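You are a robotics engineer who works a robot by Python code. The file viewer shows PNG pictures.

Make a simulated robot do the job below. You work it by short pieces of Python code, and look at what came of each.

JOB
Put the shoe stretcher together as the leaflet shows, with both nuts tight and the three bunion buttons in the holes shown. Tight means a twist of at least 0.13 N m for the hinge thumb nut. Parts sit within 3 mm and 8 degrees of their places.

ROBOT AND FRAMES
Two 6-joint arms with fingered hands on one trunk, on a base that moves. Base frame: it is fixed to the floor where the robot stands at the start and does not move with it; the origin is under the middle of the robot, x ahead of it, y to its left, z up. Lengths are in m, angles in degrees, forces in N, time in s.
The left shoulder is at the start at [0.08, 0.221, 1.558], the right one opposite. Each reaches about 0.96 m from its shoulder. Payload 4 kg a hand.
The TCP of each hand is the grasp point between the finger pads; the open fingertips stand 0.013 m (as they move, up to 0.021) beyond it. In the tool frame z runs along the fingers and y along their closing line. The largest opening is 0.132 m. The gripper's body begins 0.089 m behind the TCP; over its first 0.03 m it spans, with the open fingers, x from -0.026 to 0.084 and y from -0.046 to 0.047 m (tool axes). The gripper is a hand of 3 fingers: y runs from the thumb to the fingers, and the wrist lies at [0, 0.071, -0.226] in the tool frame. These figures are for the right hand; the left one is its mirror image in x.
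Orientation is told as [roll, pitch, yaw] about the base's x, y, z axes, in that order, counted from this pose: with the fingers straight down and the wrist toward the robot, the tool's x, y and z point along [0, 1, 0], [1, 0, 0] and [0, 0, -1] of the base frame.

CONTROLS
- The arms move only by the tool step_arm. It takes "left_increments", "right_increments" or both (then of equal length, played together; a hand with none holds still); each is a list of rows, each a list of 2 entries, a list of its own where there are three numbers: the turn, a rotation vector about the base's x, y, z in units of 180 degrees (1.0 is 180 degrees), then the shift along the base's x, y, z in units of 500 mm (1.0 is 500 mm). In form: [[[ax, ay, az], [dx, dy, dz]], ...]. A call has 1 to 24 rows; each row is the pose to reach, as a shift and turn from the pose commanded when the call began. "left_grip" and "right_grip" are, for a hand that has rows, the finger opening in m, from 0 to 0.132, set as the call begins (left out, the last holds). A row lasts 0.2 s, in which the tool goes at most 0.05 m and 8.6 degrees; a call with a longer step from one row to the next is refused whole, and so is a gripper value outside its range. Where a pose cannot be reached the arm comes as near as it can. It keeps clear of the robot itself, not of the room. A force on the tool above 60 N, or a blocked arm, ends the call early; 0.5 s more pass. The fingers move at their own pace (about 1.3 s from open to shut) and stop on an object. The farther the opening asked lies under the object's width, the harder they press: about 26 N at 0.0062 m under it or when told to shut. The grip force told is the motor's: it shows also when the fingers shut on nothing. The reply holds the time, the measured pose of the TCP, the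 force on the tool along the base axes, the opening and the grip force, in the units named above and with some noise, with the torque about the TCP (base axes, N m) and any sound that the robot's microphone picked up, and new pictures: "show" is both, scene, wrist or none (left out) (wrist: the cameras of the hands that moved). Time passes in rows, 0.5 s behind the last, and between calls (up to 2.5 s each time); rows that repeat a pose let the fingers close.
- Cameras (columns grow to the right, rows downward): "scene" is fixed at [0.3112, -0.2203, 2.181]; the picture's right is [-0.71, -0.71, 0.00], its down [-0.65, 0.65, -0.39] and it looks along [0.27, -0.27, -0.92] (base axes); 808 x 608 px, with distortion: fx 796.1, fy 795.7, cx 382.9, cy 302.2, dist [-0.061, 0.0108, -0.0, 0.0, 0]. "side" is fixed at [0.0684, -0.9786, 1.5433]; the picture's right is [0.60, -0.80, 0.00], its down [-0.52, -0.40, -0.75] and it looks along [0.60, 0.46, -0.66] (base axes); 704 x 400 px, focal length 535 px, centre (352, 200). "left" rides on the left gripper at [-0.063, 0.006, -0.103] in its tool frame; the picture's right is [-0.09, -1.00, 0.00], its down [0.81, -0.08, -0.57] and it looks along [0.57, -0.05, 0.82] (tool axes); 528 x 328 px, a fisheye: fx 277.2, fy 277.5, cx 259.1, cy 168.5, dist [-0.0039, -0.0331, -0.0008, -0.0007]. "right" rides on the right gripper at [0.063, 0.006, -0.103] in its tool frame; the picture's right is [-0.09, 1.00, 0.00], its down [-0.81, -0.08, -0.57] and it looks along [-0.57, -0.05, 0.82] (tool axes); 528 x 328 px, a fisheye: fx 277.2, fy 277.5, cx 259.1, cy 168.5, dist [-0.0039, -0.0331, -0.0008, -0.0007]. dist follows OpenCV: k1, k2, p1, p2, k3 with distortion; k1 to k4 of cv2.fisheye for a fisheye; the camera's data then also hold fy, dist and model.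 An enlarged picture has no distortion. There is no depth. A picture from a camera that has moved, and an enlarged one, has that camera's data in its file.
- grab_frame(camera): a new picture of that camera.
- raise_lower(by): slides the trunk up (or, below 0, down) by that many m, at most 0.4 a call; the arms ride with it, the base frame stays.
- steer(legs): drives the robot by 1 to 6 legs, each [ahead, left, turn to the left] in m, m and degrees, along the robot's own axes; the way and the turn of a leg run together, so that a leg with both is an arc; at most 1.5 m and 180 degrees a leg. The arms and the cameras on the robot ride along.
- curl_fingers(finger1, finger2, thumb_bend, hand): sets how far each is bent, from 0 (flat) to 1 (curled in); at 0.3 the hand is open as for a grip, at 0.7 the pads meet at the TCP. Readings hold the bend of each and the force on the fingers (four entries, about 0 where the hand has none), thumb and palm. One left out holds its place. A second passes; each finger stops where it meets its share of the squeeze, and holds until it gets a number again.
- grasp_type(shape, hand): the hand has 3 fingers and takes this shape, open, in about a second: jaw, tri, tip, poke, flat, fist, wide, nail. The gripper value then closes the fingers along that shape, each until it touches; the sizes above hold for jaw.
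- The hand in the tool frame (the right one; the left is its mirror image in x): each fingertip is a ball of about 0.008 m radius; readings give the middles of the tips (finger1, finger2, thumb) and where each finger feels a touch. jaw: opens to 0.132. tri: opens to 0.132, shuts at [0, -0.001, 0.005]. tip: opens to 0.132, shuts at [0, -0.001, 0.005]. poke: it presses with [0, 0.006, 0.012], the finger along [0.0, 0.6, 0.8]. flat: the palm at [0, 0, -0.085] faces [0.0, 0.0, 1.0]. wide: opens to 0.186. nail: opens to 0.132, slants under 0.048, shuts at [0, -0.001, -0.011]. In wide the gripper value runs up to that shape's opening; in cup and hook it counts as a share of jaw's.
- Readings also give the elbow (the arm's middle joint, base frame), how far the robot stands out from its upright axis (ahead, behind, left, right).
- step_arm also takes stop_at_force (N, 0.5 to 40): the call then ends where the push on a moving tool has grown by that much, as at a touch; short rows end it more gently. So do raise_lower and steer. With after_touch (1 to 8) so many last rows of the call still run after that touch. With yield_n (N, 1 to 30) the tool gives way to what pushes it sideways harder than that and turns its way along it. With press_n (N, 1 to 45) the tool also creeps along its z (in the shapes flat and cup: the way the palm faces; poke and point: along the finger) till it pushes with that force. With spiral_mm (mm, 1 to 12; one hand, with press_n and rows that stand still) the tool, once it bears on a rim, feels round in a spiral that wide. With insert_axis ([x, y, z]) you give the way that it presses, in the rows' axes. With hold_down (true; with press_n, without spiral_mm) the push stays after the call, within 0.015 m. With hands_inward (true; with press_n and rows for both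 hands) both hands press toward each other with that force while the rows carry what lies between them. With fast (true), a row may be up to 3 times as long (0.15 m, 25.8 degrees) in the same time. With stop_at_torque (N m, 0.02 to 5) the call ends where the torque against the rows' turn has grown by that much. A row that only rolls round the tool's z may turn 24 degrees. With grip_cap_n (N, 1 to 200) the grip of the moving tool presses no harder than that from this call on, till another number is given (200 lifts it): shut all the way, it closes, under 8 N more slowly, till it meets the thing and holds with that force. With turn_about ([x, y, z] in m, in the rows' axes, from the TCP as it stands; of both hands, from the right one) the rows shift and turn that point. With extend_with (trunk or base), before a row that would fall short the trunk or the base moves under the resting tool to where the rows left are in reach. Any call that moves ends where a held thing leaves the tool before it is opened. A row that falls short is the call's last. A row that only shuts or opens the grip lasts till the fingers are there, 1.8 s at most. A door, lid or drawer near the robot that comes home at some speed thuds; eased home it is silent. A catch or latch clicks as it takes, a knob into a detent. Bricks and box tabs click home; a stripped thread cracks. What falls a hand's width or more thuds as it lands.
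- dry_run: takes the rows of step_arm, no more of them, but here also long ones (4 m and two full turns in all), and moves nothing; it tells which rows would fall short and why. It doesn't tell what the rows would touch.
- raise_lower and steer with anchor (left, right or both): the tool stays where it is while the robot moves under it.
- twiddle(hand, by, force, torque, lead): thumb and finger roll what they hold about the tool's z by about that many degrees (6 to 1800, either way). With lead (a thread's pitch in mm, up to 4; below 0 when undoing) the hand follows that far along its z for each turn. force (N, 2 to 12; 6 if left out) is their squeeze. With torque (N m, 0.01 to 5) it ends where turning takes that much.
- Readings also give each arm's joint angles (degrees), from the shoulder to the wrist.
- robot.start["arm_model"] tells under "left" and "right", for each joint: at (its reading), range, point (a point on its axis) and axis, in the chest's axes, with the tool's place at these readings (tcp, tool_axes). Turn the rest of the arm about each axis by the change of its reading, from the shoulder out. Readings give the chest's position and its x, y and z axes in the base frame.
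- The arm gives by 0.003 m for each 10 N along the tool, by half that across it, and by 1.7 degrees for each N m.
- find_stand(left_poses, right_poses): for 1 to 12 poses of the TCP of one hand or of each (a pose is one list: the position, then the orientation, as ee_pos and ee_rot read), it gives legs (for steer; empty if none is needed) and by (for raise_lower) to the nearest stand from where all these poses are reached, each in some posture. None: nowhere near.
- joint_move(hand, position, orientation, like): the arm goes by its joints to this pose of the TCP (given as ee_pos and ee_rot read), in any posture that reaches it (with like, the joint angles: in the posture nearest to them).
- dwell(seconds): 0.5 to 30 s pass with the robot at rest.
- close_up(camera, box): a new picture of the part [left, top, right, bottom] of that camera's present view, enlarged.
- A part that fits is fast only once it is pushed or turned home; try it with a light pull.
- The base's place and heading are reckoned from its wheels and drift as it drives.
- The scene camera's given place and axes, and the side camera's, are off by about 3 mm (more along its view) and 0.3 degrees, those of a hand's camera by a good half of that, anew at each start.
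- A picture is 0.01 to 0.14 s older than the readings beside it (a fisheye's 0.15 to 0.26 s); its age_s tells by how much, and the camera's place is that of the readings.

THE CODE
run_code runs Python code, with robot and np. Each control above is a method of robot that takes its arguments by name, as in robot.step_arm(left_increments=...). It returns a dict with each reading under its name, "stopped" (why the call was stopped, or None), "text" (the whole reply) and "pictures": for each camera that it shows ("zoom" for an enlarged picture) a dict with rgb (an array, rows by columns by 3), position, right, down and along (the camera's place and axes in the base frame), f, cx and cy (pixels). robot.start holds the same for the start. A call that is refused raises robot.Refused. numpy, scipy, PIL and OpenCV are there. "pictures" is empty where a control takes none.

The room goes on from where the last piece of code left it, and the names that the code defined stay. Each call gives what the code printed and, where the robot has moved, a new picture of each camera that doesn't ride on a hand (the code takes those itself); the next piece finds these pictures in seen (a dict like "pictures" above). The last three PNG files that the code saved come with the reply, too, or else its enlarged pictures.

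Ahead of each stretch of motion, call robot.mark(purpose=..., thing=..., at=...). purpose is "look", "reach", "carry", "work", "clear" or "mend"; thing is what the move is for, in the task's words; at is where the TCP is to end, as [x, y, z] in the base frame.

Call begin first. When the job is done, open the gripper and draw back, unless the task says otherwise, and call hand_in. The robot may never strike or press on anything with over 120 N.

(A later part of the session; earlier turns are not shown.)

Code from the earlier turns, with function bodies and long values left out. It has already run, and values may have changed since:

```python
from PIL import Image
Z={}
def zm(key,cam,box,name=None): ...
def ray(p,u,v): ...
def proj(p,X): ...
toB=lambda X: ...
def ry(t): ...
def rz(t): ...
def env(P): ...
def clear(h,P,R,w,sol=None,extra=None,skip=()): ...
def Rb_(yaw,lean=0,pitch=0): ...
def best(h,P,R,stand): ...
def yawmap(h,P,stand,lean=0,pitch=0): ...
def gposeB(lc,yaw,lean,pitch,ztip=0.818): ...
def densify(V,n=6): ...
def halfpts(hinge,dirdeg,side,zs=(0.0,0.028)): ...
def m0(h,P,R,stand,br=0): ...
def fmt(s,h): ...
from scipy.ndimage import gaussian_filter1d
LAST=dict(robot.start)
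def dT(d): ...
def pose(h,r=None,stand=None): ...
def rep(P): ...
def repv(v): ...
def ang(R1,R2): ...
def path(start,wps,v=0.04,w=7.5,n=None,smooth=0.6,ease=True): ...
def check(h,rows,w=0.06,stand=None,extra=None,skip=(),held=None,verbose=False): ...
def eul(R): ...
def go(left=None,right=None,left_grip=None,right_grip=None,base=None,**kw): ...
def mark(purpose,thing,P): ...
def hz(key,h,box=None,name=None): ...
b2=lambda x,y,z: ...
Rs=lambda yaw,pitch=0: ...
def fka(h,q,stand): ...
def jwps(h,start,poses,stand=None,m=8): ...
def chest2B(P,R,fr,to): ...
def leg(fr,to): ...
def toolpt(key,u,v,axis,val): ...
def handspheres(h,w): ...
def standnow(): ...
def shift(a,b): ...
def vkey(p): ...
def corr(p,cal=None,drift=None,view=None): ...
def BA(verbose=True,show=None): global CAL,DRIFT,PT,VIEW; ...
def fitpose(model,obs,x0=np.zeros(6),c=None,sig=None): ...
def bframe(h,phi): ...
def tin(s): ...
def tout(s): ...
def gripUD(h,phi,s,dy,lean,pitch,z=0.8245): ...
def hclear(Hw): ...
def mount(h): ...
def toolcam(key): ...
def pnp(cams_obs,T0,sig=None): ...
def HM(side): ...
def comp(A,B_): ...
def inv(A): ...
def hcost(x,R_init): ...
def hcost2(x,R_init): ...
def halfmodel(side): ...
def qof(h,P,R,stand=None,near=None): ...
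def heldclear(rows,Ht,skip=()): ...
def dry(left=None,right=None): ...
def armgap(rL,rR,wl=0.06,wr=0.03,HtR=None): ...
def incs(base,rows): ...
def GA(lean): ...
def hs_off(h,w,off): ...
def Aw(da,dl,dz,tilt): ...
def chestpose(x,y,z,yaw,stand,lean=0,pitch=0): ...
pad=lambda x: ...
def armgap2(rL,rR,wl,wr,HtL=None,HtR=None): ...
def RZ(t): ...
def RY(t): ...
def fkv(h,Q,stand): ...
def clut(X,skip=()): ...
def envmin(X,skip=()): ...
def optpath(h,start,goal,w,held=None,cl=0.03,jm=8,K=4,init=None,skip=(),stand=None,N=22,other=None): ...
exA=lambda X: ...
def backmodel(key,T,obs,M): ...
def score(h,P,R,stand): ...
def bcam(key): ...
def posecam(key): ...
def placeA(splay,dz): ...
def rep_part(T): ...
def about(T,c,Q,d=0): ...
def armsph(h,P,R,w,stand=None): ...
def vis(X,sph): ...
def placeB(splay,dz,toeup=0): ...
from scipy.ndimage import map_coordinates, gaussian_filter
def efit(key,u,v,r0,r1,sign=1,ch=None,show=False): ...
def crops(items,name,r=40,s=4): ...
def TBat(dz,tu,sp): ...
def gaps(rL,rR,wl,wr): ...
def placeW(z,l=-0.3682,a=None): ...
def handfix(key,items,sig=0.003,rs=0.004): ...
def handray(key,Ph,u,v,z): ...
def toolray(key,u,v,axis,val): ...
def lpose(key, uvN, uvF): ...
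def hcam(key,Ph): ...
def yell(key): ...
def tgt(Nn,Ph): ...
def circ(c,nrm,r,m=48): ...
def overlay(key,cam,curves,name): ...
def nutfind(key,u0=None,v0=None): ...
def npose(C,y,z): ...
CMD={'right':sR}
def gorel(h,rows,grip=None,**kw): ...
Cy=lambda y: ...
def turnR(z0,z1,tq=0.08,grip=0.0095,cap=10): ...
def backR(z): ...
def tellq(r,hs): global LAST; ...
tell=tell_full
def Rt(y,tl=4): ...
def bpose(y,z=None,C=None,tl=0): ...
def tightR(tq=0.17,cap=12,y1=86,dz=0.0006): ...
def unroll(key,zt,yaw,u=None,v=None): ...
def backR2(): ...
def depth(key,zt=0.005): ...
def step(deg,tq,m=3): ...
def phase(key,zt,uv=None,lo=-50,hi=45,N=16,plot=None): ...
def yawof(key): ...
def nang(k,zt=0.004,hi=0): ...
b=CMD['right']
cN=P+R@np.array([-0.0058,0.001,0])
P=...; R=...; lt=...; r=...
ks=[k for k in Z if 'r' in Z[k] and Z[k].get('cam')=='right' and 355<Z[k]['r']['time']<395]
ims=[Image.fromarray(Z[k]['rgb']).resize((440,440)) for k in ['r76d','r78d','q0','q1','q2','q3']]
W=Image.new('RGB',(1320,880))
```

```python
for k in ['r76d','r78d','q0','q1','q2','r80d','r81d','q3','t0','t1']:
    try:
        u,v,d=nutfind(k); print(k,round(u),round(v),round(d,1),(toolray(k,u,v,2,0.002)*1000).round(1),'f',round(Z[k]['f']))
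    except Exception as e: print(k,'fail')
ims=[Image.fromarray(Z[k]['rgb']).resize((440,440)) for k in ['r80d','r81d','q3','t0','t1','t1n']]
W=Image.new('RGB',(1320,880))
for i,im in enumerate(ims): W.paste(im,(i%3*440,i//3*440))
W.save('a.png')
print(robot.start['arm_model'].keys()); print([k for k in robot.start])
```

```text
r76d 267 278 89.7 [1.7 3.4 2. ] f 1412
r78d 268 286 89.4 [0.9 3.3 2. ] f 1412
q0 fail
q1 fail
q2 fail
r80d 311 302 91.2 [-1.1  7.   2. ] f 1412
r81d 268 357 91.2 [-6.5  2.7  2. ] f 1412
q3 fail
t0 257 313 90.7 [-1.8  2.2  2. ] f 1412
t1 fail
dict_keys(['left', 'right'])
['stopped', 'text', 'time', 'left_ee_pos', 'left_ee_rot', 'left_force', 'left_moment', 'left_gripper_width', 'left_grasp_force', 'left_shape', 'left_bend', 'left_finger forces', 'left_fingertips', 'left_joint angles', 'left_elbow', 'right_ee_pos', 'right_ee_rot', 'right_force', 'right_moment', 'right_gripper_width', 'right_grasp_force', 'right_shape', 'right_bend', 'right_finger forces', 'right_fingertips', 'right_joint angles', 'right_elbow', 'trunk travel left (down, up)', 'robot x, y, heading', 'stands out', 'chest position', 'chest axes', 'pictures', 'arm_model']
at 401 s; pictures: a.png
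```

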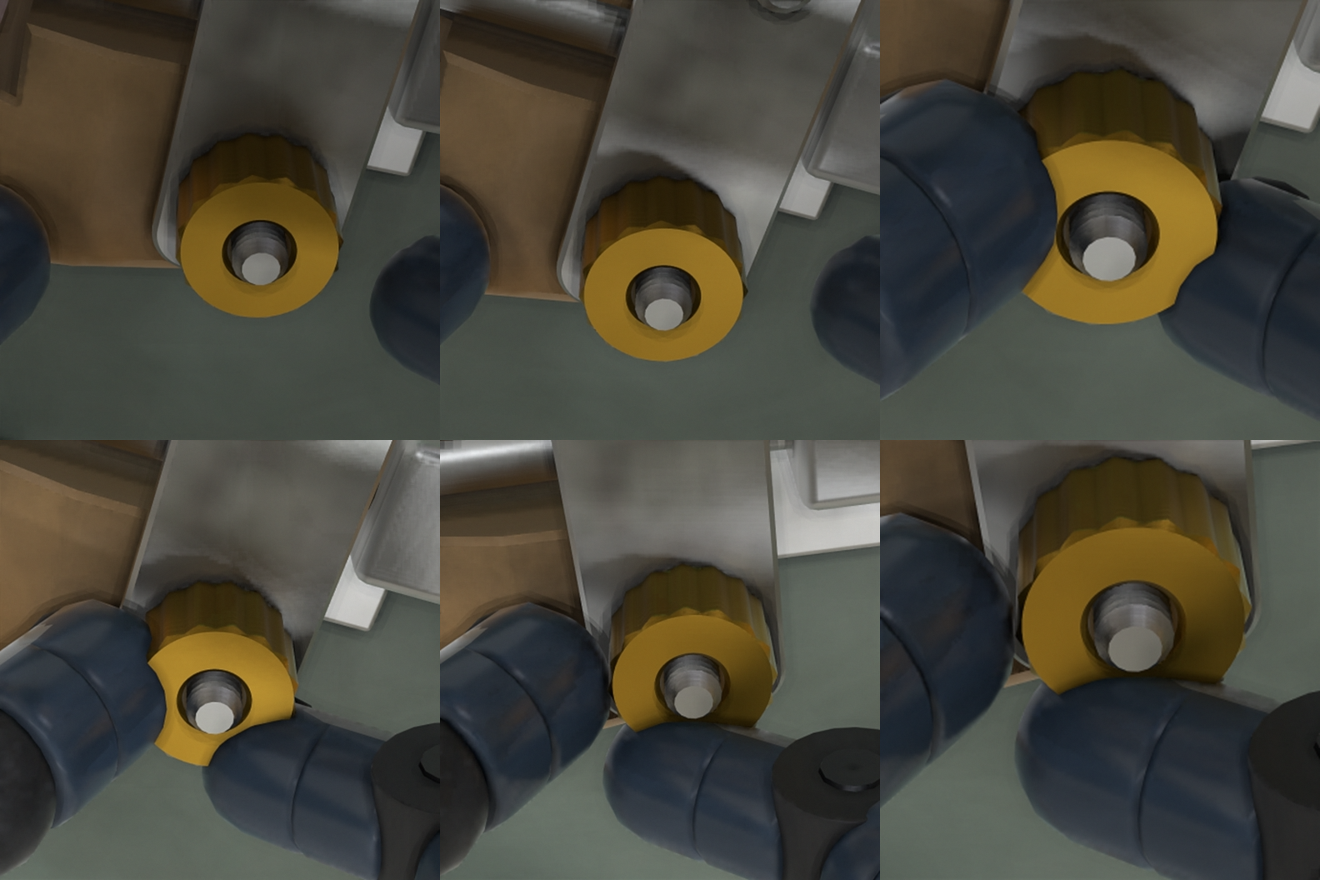

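```python
seeds={'r76d':(267,278),'r78d':(268,286),'q0':(237,289),'q1':(232,286),'q2':(296,302),'r80d':(311,302),'r81d':(268,357),'q3':(274,282),'t0':(257,313),'t1':(302,293),'t1n':(305,222)}
for k,(u,v) in seeds.items():
    f=Z[k]['f']; s=f/1412
    try:
        e=efit(k,u,v,36*s,52*s,sign=1,ch=[1,1,-2]); o,d=ray(toolcam(k),e[0],e[1]); al=toolcam(k)['along']
        dist=0.0078*f/max(e[2:4])/(d@al/np.linalg.norm(d)); P=o+d/np.linalg.norm(d)*dist
        print(k,round(f),np.round(e[:4],1),(P*1000).round(1),'z read',pose('right',Z[k]['r'],2)[0][2])
    except Exception as ex: print(k,ex)
```

```text
r76d 1412 [267.3 277.9  77.8  89.7] [2.3 3.4 1.1] z read 0.8551687057495493
r78d 1412 [267.3 285.2  77.2  89.7] [1.8 3.4 0.7] z read 0.8559691510897812
q0 1970 [235.  287.2 107.6 125.7] [2.2 3.5 0.3] z read 0.8551694792150033
q1 1970 [231.7 285.1 107.8 125.1] [2.  3.3 0.9] z read 0.8564694315623887
q2 1970 [298.4 300.2 108.4 124.5] [0.5 7.3 0.8] z read 0.8555695539914809
r80d 1412 [310.9 302.   76.3  89.9] [ 0.4  7.  -0.3] z read 0.8553696840489331
r81d 1412 [267.5 355.9  75.6  90.4] [-2.7  2.9 -3.6] z read 0.8512689260061512
q3 1970 [273.1 282.  105.4 123.9] [-2.4  5.5 -0.6] z read 0.8563687396738325
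t0 1412 [256.6 312.8  76.1  90.2] [ 0.3  2.3 -1.2] z read 0.8535697486985865
t1 1412 [302.4 293.6  76.4  91. ] [ 1.8  6.4 -1.2] z read 0.8541699186697427
t1n 1970 [302.6 221.3 106.4 126.2] [ 1.7  7.6 -0.4] z read 0.8541699186697427
at 401 s; pictures: none, as the robot has not moved
```

```python
ks=[k for k in Z if 'r' in Z[k] and Z[k].get('cam')=='right' and 225<Z[k]['r']['time']<303]
ks.sort(key=lambda k:Z[k]['r']['time']); lt=None; kk=[]
for k in ks:
    r=Z[k]['r']
    if r['time']==lt: continue
    lt=r['time']; P,R=pose('right',r,2); kk.append(k)
    print(k,round(Z[k]['f']),'%.1f'%lt,P,eul(R),'F',toB(r['right_force']).round(1),'Mz',toB(r['right_moment']).round(2)[2],'w',r['right_gripper_width'],'g',r['right_grasp_force'],r['right_finger forces'],r['right_shape'],'\n     ',(np.array(r['right_fingertips'])*1000).round(1).tolist(),[None if t is None else (np.array(t)*1000).round(1).tolist() for t in r.get('right_touch',[])] if 'right_touch' in r['text'] else '-',(r['stopped'] or '')[:90])
kk=kk[-15:]
W=Image.new('RGB',(1500,900))
for i,k in enumerate(kk): W.paste(Image.fromarray(Z[k]['rgb']).resize((300,300)),(i%5*300,i//5*300))
W.save('a.png'); print(kk)
```

```text
r52d 1412 233.4 [ 0.8161 -0.3363  0.8561] yaw 121.7 lean 0.1 pitch -2.3 F [ 0.3 -1.1  0.8] Mz -0.05 w 0.0122 g 0.0 [0.3, 0.2, 0.0, 0.0, 1.7, 0.1] tip 
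      [[12.9, 11.0, 5.0], [-11.6, 11.6, 4.9], [0.0, -16.2, 4.7]] [None, None, [0.2, -9.4, 3.8]] 
r53d 1412 235.0 [ 0.819  -0.3339  0.8572] yaw -166.1 lean 0.2 pitch 0.0 F [0.3 0.2 0.2] Mz -0.01 w 0.0203 g 0.1 [0.0, 0.0, 0.1, 0.0, 0.0, 0.1] tip 
      [[11.8, 17.5, 5.4], [-12.0, 17.6, 4.3], [0.2, -18.9, 3.6]] - 
r54d 1412 237.3 [ 0.8178 -0.3382  0.8565] yaw 106.9 lean 0.1 pitch -0.1 F [-0.4 -1.4  1.1] Mz 0.04 w 0.0126 g 10.0 [4.9, 2.9, 0.0, 0.0, 7.3, 0.0] tip 
      [[12.6, 11.8, 4.0], [-12.2, 10.8, 3.8], [-0.3, -12.5, 3.0]] [[7.2, 7.9, 3.9], [-5.8, 7.6, 3.5], [1.0, -6.2, 2.8]] 
r55d 1412 265.0 [ 0.8162 -0.3369  0.8563] yaw 107.1 lean -0.1 pitch 0.1 F [ 0.1 -1.3 -0.5] Mz -0.02 w 0.009 g 2.5 [0.0, 0.1, 0.0, 0.0, 1.3, 0.1] tip 
      [[12.4, 10.4, 4.1], [-12.5, 10.8, 5.1], [0.2, -11.3, 3.6]] [None, None, [0.7, -6.5, 3.6]] 
r56d 1412 266.5 [ 0.818  -0.3348  0.8556] yaw 113.6 lean -0.3 pitch 0.3 F [-0.9 -0.8  1.2] Mz 0.02 w 0.0187 g 0.0 [0.4, 0.0, 0.0, 0.0, 0.0, 0.1] tip 
      [[11.8, 17.7, 5.0], [-12.0, 18.3, 4.2], [0.2, -19.2, 4.7]] [[14.1, 17.1, 14.3], None, None] stopped in row 3 (left hand): the held thing left the tool; the commanded pose is now the 
r57d 1412 268.6 [ 0.8169 -0.3347  0.8549] yaw -167.8 lean 0.0 pitch -0.2 F [0.3 0.2 1. ] Mz 0.0 w 0.0193 g 0.0 [0.1, 0.0, 0.0, 0.1, 0.0, 0.0] tip 
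      [[11.8, 17.7, 5.0], [-12.0, 18.3, 4.2], [0.2, -19.2, 4.7]] - 
r58d 1412 274.8 [ 0.8179 -0.3375  0.8555] yaw 114.0 lean 0.0 pitch -0.1 F [ 3.6 -1.9  5.3] Mz 0.05 w 0.0031 g 0.0 [7.2, 8.2, 0.1, 0.0, 0.0, 0.0] tip 
      [[11.5, 3.9, 3.2], [-12.4, 11.6, 5.3], [0.2, -10.7, 5.1]] [[7.7, 9.6, 7.2], [-8.7, 12.1, 12.3], None] stopped in row 14 (right hand): the held thing left the tool; the commanded pose is now th
r59d 1412 279.8 [ 0.8159 -0.3378  0.8633] yaw 114.0 lean 0.5 pitch -0.5 F [ 2.4 -1.  -6.1] Mz -0.13 w 0.0068 g 0.0 [45.7, 100.6, 0.0, 0.0, 0.0, 0.0] tip 
      [[12.8, 10.7, 5.8], [-12.2, 17.1, 7.2], [0.0, -10.5, 3.9]] [[8.2, 12.5, 12.9], [-9.1, 17.9, 15.2], None] 
r61d 1412 289.6 [ 0.8207 -0.3393  0.8562] yaw 114.4 lean 0.1 pitch -0.2 F [-0.7 -1.1  0.4] Mz 0.05 w 0.0054 g 0.0 [52.6, 69.1, 0.0, 0.0, 0.0, 0.0] tip 
      [[12.6, 8.1, 4.4], [-12.3, 13.6, 7.7], [0.0, -10.5, 3.9]] [[8.1, 9.1, 10.7], [-9.2, 16.0, 15.3], None] 
r62d 1412 294.2 [ 0.8208 -0.3413  0.8555] yaw 114.2 lean 0.1 pitch -0.1 F [-0.1 -0.5 -0.6] Mz -0.01 w 0.0514 g 0.1 [0.0, 0.1, 0.1, 0.1, 0.0, 0.1] fingers 
      [[12.0, 54.7, 8.8], [-12.7, 30.8, 5.9], [0.0, -10.5, 3.9]] - 
['r52d', 'r53d', 'r54d', 'r55d', 'r56d', 'r57d', 'r58d', 'r59d', 'r61d', 'r62d']
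at 401 s; pictures: a.png
```

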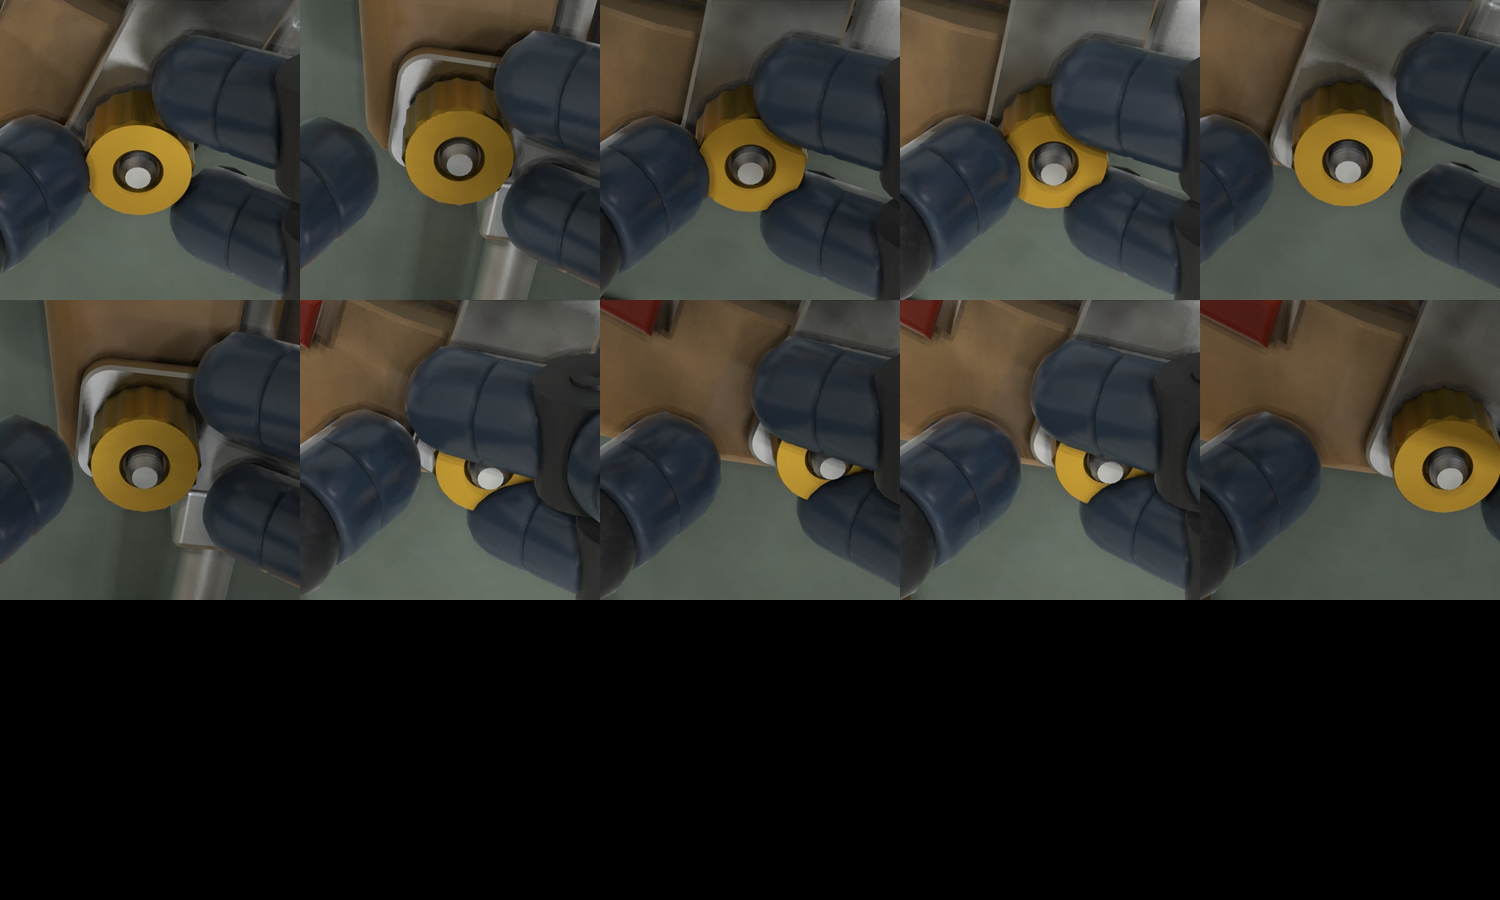

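```python
def nang2(k,uv,zt=0.001,lo=-45,hi=30):
    s=Z[k]['f']/1412; e=efit(k,*uv,36*s,52*s,sign=1,ch=[1,1,-2]); p=phase(k,zt,e[:2],lo=lo,hi=hi); R=pose(Z[k]['cam'],Z[k]['r'],2)[1]; y=np.degrees(np.arctan2(R[1,1],R[0,1]))%360
    print(k,(toolray(k,e[0],e[1],2,zt)*1000).round(1),'yaw %.1f amp %.2f res %.2f nut angle %.1f'%(y,p[1],p[2],(p[0]-y)%22.5))
for k in ['r80d','r81d','t0','t1','t1n']: nang2(k,seeds[k],zt={'r81d':-0.003,'r80d':0.001}.get(k,-0.0005))
P,R=pose('right'); cN=P+R@toolray('t1',302.4,293.6,2,0.0); print(cN)
r=robot.step_arm(right_increments=incs(CMD['right'],[(CMD['right'][0]+[0.0008,0,0.0005],CMD['right'][1])]*1),right_grip=0.021) if False else None
tgt=npose(cN,138,0.8560); print(tgt[0])
```

```text
r80d [-0.4  7.   1. ] yaw 108.1 amp 0.20 res 0.02 nut angle 3.1
r81d [-3.1  2.9 -3. ] yaw 112.1 amp 0.19 res 0.02 nut angle 3.8
t0 [-0.2  2.3 -0.5] yaw 112.1 amp 0.20 res 0.02 nut angle 17.7
t1 [ 1.4  6.4 -0.5] yaw 87.7 amp 0.20 res 0.03 nut angle 1.2
t1n [ 1.7  7.6 -0.5] yaw 87.7 amp 0.21 res 0.02 nut angle 22.3
[ 0.8151 -0.3249  0.8541]
[ 0.8171 -0.3267  0.856 ]
at 401 s; pictures: none, as the robot has not moved
```

```python
cN=np.array([0.8150,-0.3249,0.853])
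tgt=npose(cN,138,0.8562); mark('mend','hinge thumb nut',tgt[0])
b=pose('right'); CMD['right']=b
w0=(b[0]+[0.001,0,0.0012],b[1])
rows=[w0,w0]+path(w0,[npose(cN,96,0.8562)],n=2,ease=False)+[npose(cN,y,0.8562) for y in (104,112,120,128,134,138)]
r=gorel('right',rows,0.021); print(LAST['right_fingertips'],LAST['right_shape'])
hz('t2','right',[240,125,300,185],'a.png'); zm('t2d','side',[350,270,430,335],'c.png')
```

```text
right t=403.8 [ 0.8155 -0.3254  0.857 ] yaw 138.3 lean 0.5 pitch 0.0 F [-0.6  0.6  1.6] M [0.01 0.03 0.  ] w 0.021 g 0.0 ff [0.1, 0.0, 0.1, 0.1, 0.0, 0.1] q [-20.6, -7.1, 0.0, 93.0, -40.4, -82.6, -92.7]
  > right joints allow a turn about the tool's z of: [60.0, -60.0]
[[0.0124, 0.0187, 0.005], [-0.0124, 0.0188, 0.0052], [0.0007, -0.0204, 0.0034]] tip
at 404 s; pictures: scene, side, a.png, c.png
```

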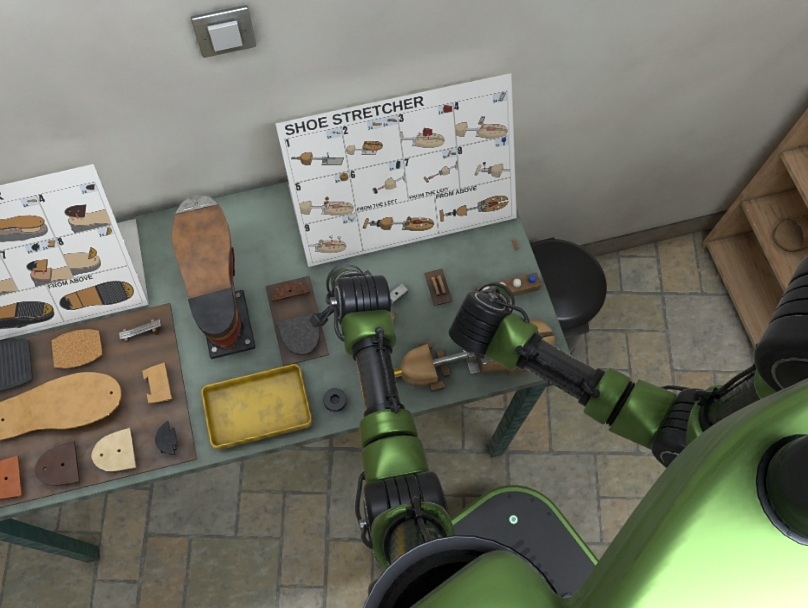

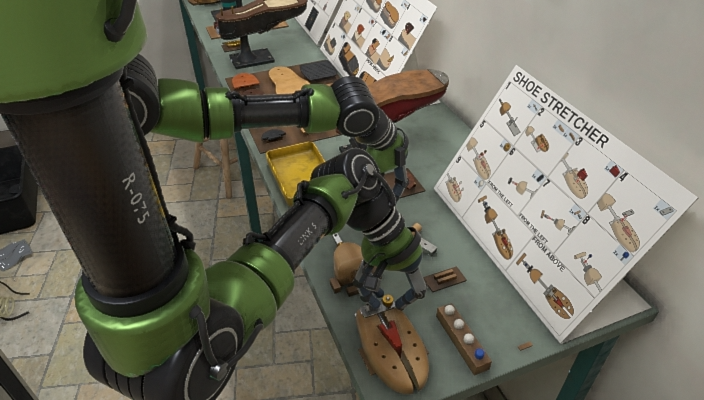

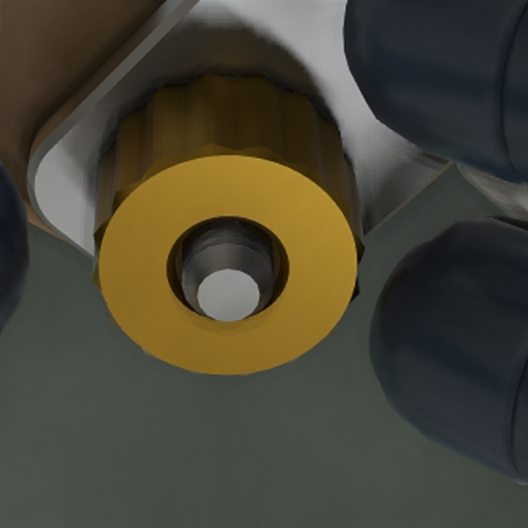

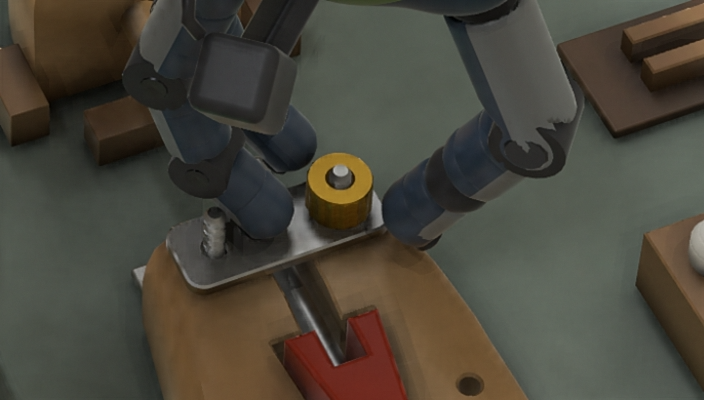

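```python
def nutpos(k,uv,D=0.0078):
    f=Z[k]['f']; s=f/1412; e=efit(k,*uv,36*s,52*s,sign=1,ch=[1,1,-2]); o,d=ray(toolcam(k),e[0],e[1]); d=d/np.linalg.norm(d); al=toolcam(k)['along']
    return o+d*D*f/max(e[2:4])/(d@al)
print(nutpos('t2',(228,268))*1000,nutpos('t2',(228,268),0.00793)*1000); nang2('t2',(228,268),zt=0.002); print(depth('t2'))
for k in ['r77d','rb']:
    u,v,d=nutfind(k); print(k,nutpos(k,(u,v))*1000,depth(k)); nang2(k,(u,v),zt=0.002)
```

```text
[-2.3168  2.6158  1.2512] [-3.4365  2.5498  3.0225]
t2 [-2.8  2.6  2. ] yaw 138.3 amp 0.24 res 0.03 nut angle 16.6
(np.float64(3.27), (52.3, 62.2), (104.3, 122.3))
r77d [1.9475 4.4122 1.9365] (np.float64(3.28), (38.3, 45.4), (76.9, 89.0))
r77d [1.9 4.4 2. ] yaw 137.9 amp 0.25 res 0.02 nut angle 15.8
rb [1.0836 3.809  1.1221] (np.float64(3.4), (38.1, 45.5), (76.5, 89.2))
rb [0.6 3.8 2. ] yaw 138.1 amp 0.28 res 0.06 nut angle 1.1
at 404 s; pictures: none, as the robot has not moved
```

```python
P,R=pose('right'); print(nutpos('t2',(228,268),0.0080)*1000); off=CMD['right'][0]-P; print(off*1000)
cN=P+R@nutpos('t2',(228,268),0.0080); print(cN)
for ln in (3,-3): print(ln,Rb_(138,ln)@np.array([0,-1,0]))
LN=3 if (Rb_(138,3)@np.array([0,-1,0]))[2]<0 else -3
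def vpose(C,y,z,ln=None):
    Rr=Rb_(y,LN if ln is None else ln); return np.r_[(C-Rr@np.array([0,0.003,0.005]))[:2],z],Rr
cC=cN+off*[1,1,0]
mark('work','hinge thumb nut',vpose(cC,90,0.8546)[0])
r=gorel('right',[vpose(cC,138,0.8546)],0.017)
hz('t3','right',[240,125,300,185],'a.png'); print(nutpos('t3',(235,290),0.0080)*1000)
```

```text
[-4.0394  2.5142  3.9763]
[ 1.5149 -1.2767 -0.7707]
[ 0.8163 -0.3208  0.853 ]
3 [ 0.7431 -0.6682  0.035 ]
-3 [ 0.7431 -0.6682 -0.035 ]
right t=404.6 [ 0.8172 -0.325   0.8551] yaw 137.8 lean -2.7 pitch -0.0 F [ 0.  -1.   3.5] M [-0.01  0.06  0.03] w 0.0172 g 0.1 ff [3.0, 0.0, 0.0, 0.0, 0.0, 0.0] q [-18.9, -7.7, 0.0, 93.6, -38.2, -80.1, -92.6]
  > right joints allow a turn about the tool's z of: [60.0, -60.0]
[-2.0762  2.6296  0.0091]
at 405 s; pictures: scene, side, a.png
```

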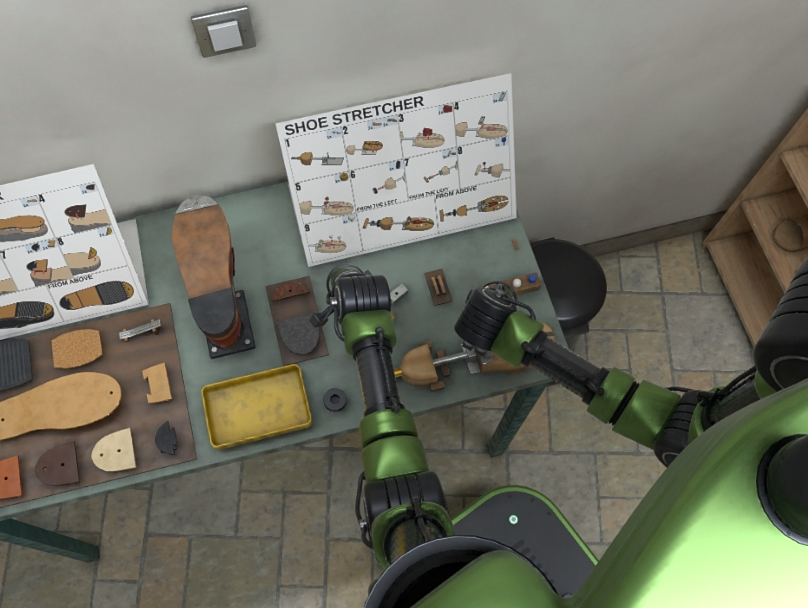

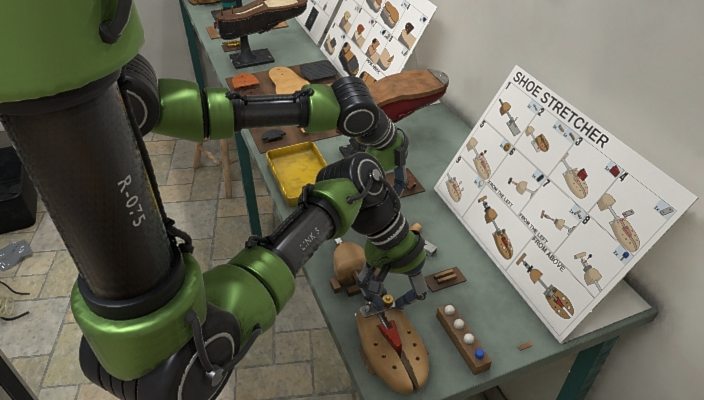

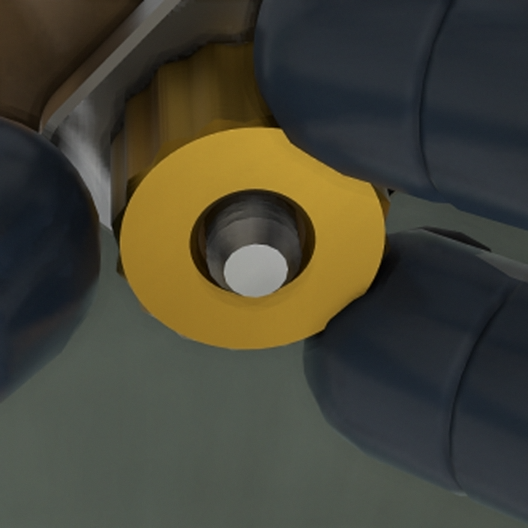

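```python
hz('t4','right',[240,125,300,185],'a.png'); print(nutpos('t4',(250,245),0.0080)*1000); nang2('t4',(250,245),zt=0.003,hi=0); print(LAST['right_fingertips'],LAST['right_touch'])
```

```text
[-0.3237  4.6295  3.3176]
t4 [-0.1  4.6  3. ] yaw 137.8 amp 0.20 res 0.03 nut angle 9.4
[[0.0124, 0.0125, 0.004], [-0.0124, 0.0146, 0.005], [-0.0002, -0.017, 0.0039]] [[0.0148, 0.0104, 0.012], None, None]
at 407 s; pictures: a.png
```

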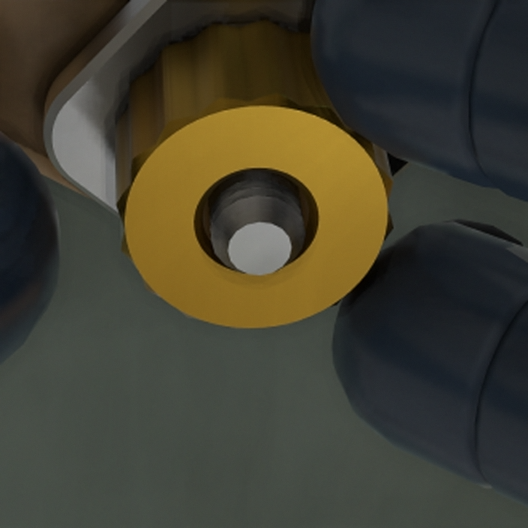

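```python
def ribs(k,uv,lo=-45,hi=20,N=16):
    h=Z[k]['cam']; c=nutpos(k,uv,0.0080); R=pose(h,Z[k]['r'],2)[1]; cam=toolcam(k); g=Z[k]['rgb'].astype(float)
    ch=gaussian_filter((g[...,0]+g[...,1])/2-g[...,2],0.8)/(gaussian_filter(g.mean(2),0.8)+8)
    v=R@(cam['position']-c); a0=np.degrees(np.arctan2(v[1],v[0])); sg=1 if h=='right' else -1
    th=a0+sg*np.arange(-hi,-lo,0.5); rr=np.arange(0.007,0.011,0.00002); R_=[]
    for t in th:
        P=c+np.c_[rr*np.cos(np.radians(t)),rr*np.sin(np.radians(t)),np.full(len(rr),-0.0100)]@R; q=proj(cam,P); p=map_coordinates(ch,[q[:,1],q[:,0]],order=1)
        R_.append(rr[np.argmin(np.gradient(gaussian_filter1d(p,4)))])
    R_=np.array(R_)*1000; t0=th-a0; A=np.c_[np.ones(len(th)),t0,t0**2,np.cos(np.radians(N*th)),np.sin(np.radians(N*th))]; w=np.ones(len(th))
    for it in range(5):
        x=np.linalg.lstsq(A*w[:,None],R_*w,rcond=None)[0]; res=R_-A@x; w=1/np.maximum(1,np.abs(res)/0.08)
    print(k,(c*1000).round(1),'rib %.1f amp %.2f res %.2f'%((np.degrees(np.arctan2(x[4],x[3]))/N)%22.5,np.hypot(x[3],x[4]),np.median(np.abs(res))))
for k in ['r80d','r81d','t0','t1','t1n']: ribs(k,seeds[k])
ribs('t2',(228,268)); ribs('t4',(255,220),hi=5)
b=CMD['right']; cC=b[0]+b[1]@np.array([0,0.0042,0.005])
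rows=[vpose(cC,138-8.4*(i+1),0.8552) for i in range(6)]
r=gorel('right',rows,0.005,stop_at_torque=0.2,grip_cap_n=26); print(LAST['right_fingertips'],r.get('right_touch'))
hz('t5','right',[240,125,300,185],'a.png'); zm('t5d','side',[350,270,430,335],'c.png')
```

```text
r80d [-1.3  7.   2.4] rib 18.8 amp 0.19 res 0.02
r81d [-4.4  2.9 -1. ] rib 18.6 amp 0.19 res 0.02
t0 [-1.4  2.2  1.4] rib 4.8 amp 0.20 res 0.02
t1 [0.2 6.3 1.5] rib 21.2 amp 0.20 res 0.02
t1n [0.  7.6 2.3] rib 0.1 amp 0.22 res 0.02
t2 [-4.   2.5  4. ] rib 6.0 amp 0.25 res 0.04
t4 [-0.3  4.6  3.6] rib 10.7 amp 0.34 res 0.09
right t=410.6 [ 0.8137 -0.3245  0.856 ] yaw 87.5 lean -3.0 pitch 0.3 F [ 0.6 -1.6  4.7] M [0.05 0.02 0.06] w 0.0096 g 20.5 ff [10.0, 9.5, 0.0, 0.0, 18.5, 0.0] q [-16.2, 0.6, 0.0, 85.4, -29.3, -109.1, -54.7]
  > right joints allow a turn about the tool's z of: [10.0, -110.0]
[[0.012, 0.0093, 0.0044], [-0.0115, 0.0114, 0.0045], [0.0002, -0.0049, -0.0008]] [[0.0073, 0.0067, 0.0126], [-0.007, 0.0101, 0.0131], [-0.0007, -0.004, 0.0051]]
at 411 s; pictures: scene, side, a.png, c.png
```

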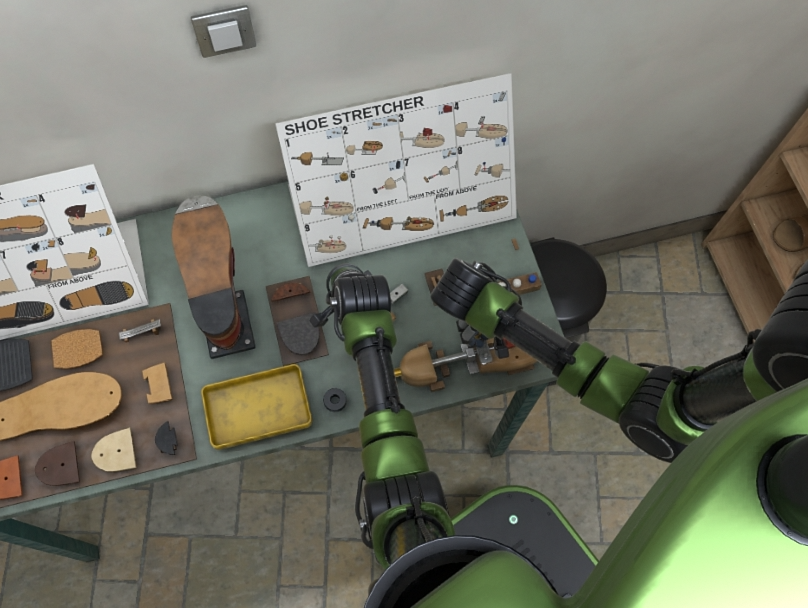

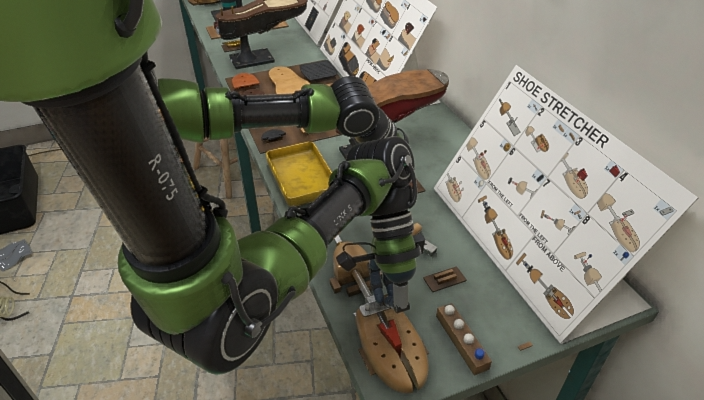

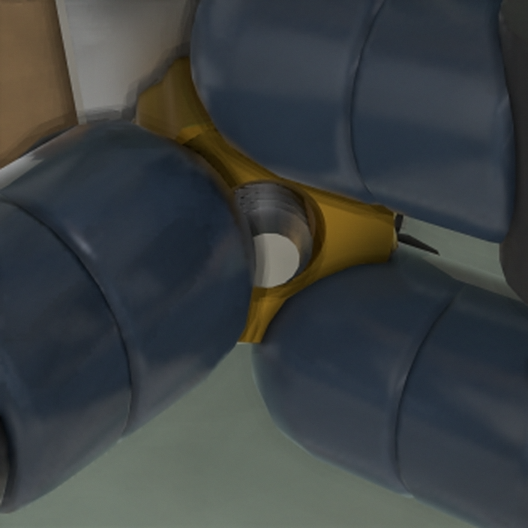

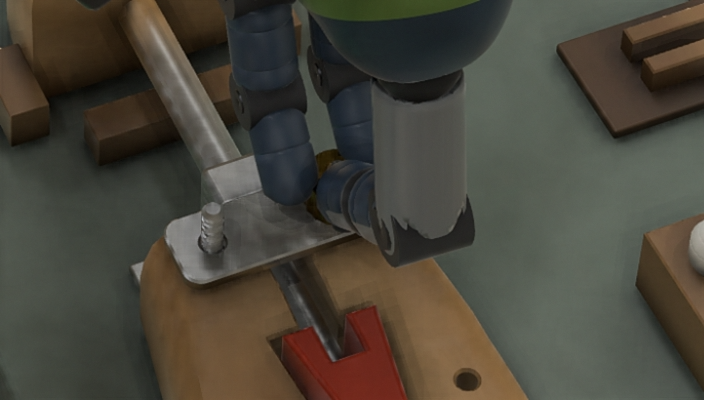

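```python
r=tell(robot.dwell(seconds=1.0),['right']); print(r['right_fingertips'],r.get('right_touch'),r['right_bend']); print(r['text'])
hz('t6','right',[215,95,315,195],'a.png'); zm('t6d','side',[372,285,404,310],'c.png')
```

```text
right t=414.3 [ 0.8138 -0.3245  0.856 ] yaw 87.5 lean -3.0 pitch 0.3 F [-1.2 -1.7  4.9] M [ 0.05 -0.01  0.01] w 0.0097 g 19.4 ff [10.0, 9.3, 0.0, 0.1, 18.1, 0.0] q [-16.1, 0.6, 0.0, 85.3, -29.3, -109.1, -54.8]
[[0.012, 0.0093, 0.0044], [-0.0115, 0.0114, 0.0045], [0.0002, -0.0049, -0.0008]] [[0.0074, 0.0074, 0.0122], [-0.0077, 0.0097, 0.0135], [0.0, -0.0043, 0.0047]] [0.7, 0.69, 0.68]
time: 414.3
left_ee_pos: [0.7153, -0.5722, 0.8655]
left_ee_rot: [9.6, -3.2, 169.1]
left_force: [0.8, -0.1, 0.6]
left_mean force: [0.07, -0.07, -0.2]
left_moment: [0.02, 0.03, -0.01]
left_gripper_width: 0.0
left_grasp_force: 7.1
left_shape: tip
left_bend: [0.72, 0.73, 0.7]
left_finger forces: [0.1, 0.1, 0.0, 0.0, 0.0, 0.0]
left_fingertips: [[-0.0122, 0.0023, 0.0044], [0.0118, 0.0021, 0.004], [-0.0003, -0.0018, 0.0025]]
left_joint angles: [-24.8, 17.1, 0.0, 65.4, -9.8, -45.7, -148.2]
left_elbow: [0.3897, -0.3345, 1.172]
right_ee_pos: [0.5397, -0.6935, 0.8563]
right_ee_rot: [0.4, -3.0, 57.0]
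right_force: [-1.9, -0.9, 4.9]
right_mean force: [-1.18, -0.76, 5.31]
right_moment: [0.04, -0.03, 0.01]
right_gripper_width: 0.0097
right_grasp_force: 19.4
right_shape: tip
right_bend: [0.7, 0.69, 0.68]
right_finger forces: [10.0, 9.3, 0.0, 0.1, 18.1, 0.0]
right_fingertips: [[0.012, 0.0093, 0.0044], [-0.0115, 0.0114, 0.0045], [0.0002, -0.0049, -0.0008]]
right_touch: [[0.0074, 0.0074, 0.0122], [-0.0077, 0.0097, 0.0135], [0.0, -0.0043, 0.0047]]
right_joint angles: [-16.1, 0.6, 0.0, 85.3, -29.3, -109.1, -54.8]
right_elbow: [0.2338, -0.6823, 1.1459]
trunk travel left (down, up): [-0.774, 0.066]
robot x, y, heading: [0.1538, -0.4606, -9.9]
stands out: [0.63, 0.29, 0.315, 0.31]
chest position: [0.1534, -0.4572, 1.5218]
chest axes: [[0.9858, -0.1678, -0.0017], [0.1678, 0.9858, 0.0003], [0.0016, -0.0006, 1.0]]
at 415 s; pictures: scene, side, a.png, c.png
```

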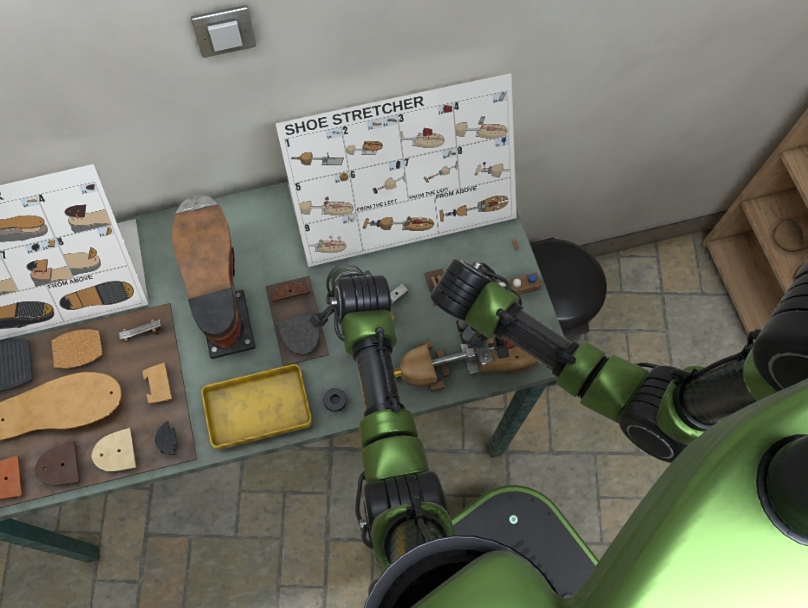

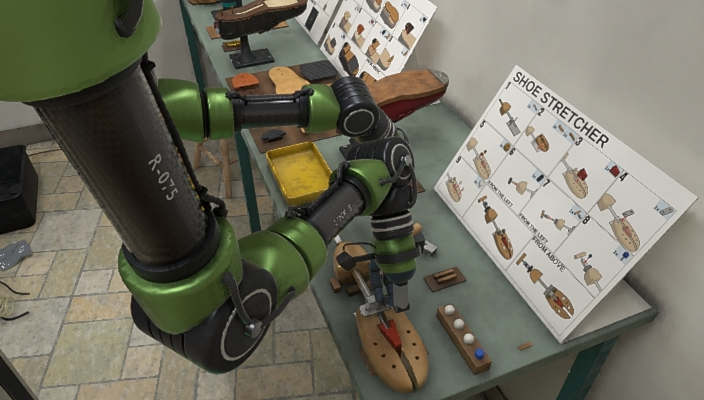

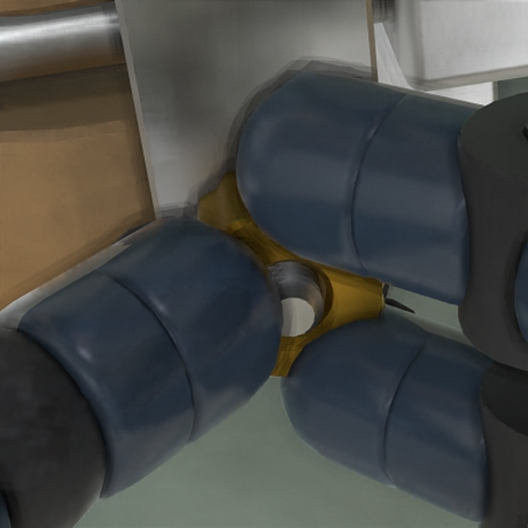

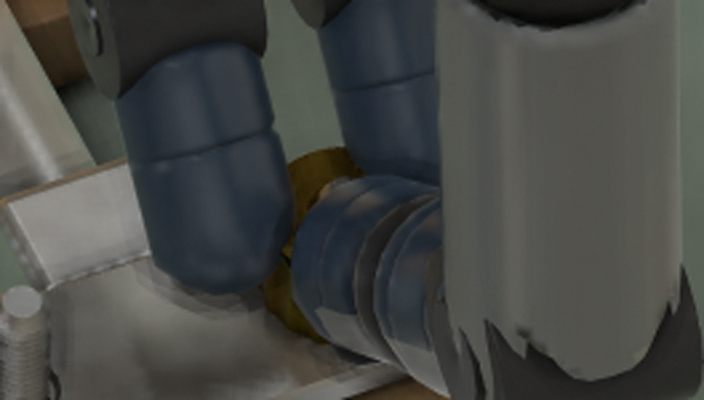

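```python
hz('t7a','right',[240,125,300,185])
b=CMD['right']; cC=b[0]+b[1]@np.array([0,0.0045,0.005])
r=gorel('right',[about(b,cC,rz(-4.5*(i+1))) for i in range(2)],None,stop_at_torque=0.1); print(LAST['right_fingertips'],r.get('right_touch'))
hz('t7','right',[240,125,300,185])
W=Image.new('RGB',(1056,528))
for i,k in enumerate(['t7a','t7']): W.paste(Image.fromarray(np.clip(Z[k]['rgb'].astype(float)*1.6,0,255).astype(np.uint8)),(i*528,0))
W.save('a.png')
```

```text
right t=418.2 [ 0.8141 -0.3233  0.8561] yaw 78.9 lean -3.0 pitch -0.1 F [-0.5 -1.9  3. ] M [-0.05  0.03  0.06] w 0.0085 g 18.1 ff [9.6, 8.2, 0.1, 0.0, 16.7, 0.1] q [-15.2, 1.6, 0.0, 84.4, -25.9, -112.8, -47.3]
  > right joints allow a turn about the tool's z of: [0.0, -120.0]
[[0.012, 0.0093, 0.0044], [-0.0115, 0.0114, 0.0045], [0.0004, -0.005, -0.0005]] [[0.0077, 0.0068, 0.0132], [-0.0072, 0.0101, 0.0126], [0.0001, -0.0048, 0.0055]]
at 419 s; pictures: scene, side, a.png
```

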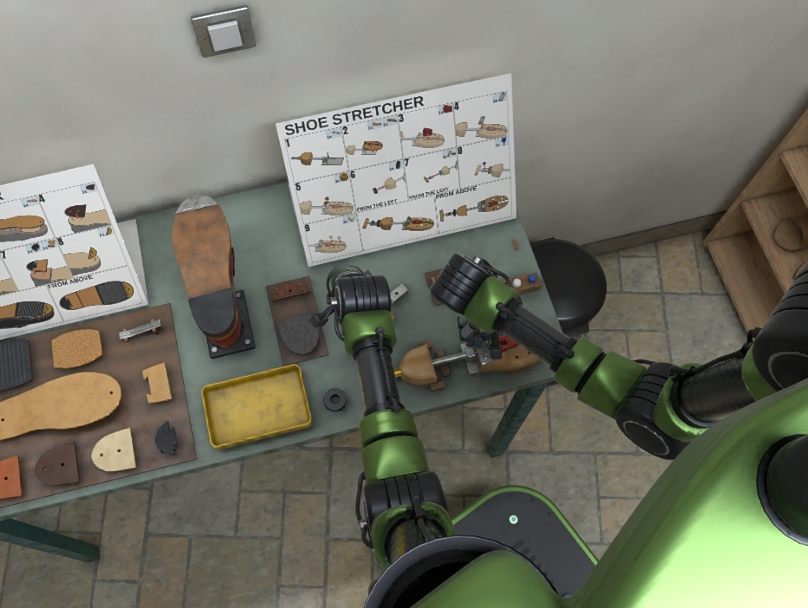

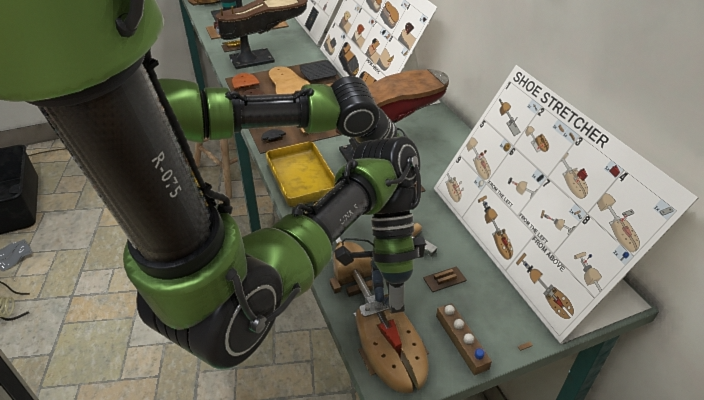

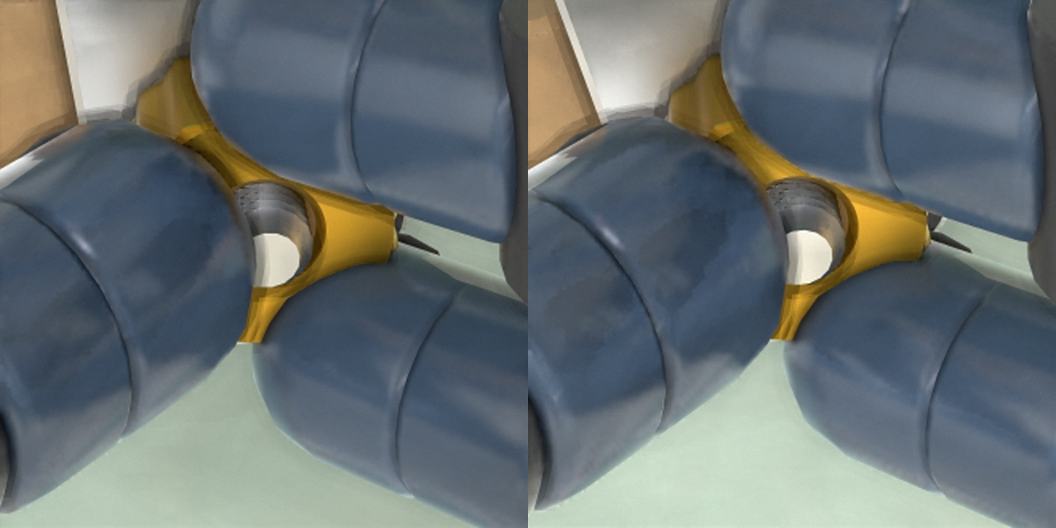

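```python
W=Image.new('RGB',(1200,1200))
for i,k in enumerate(['t7a','t7']):
    im=Image.fromarray(np.clip(Z[k]['rgb'].astype(float)*2.0,0,255).astype(np.uint8))
    W.paste(im.crop((110,30,260,180)).resize((600,600),Image.BICUBIC),(i*600,0)); W.paste(im.crop((320,170,440,290)).resize((600,600),Image.BICUBIC),(i*600,600))
W.save('a.png')
```

```text
at 419 s; pictures: a.png
```

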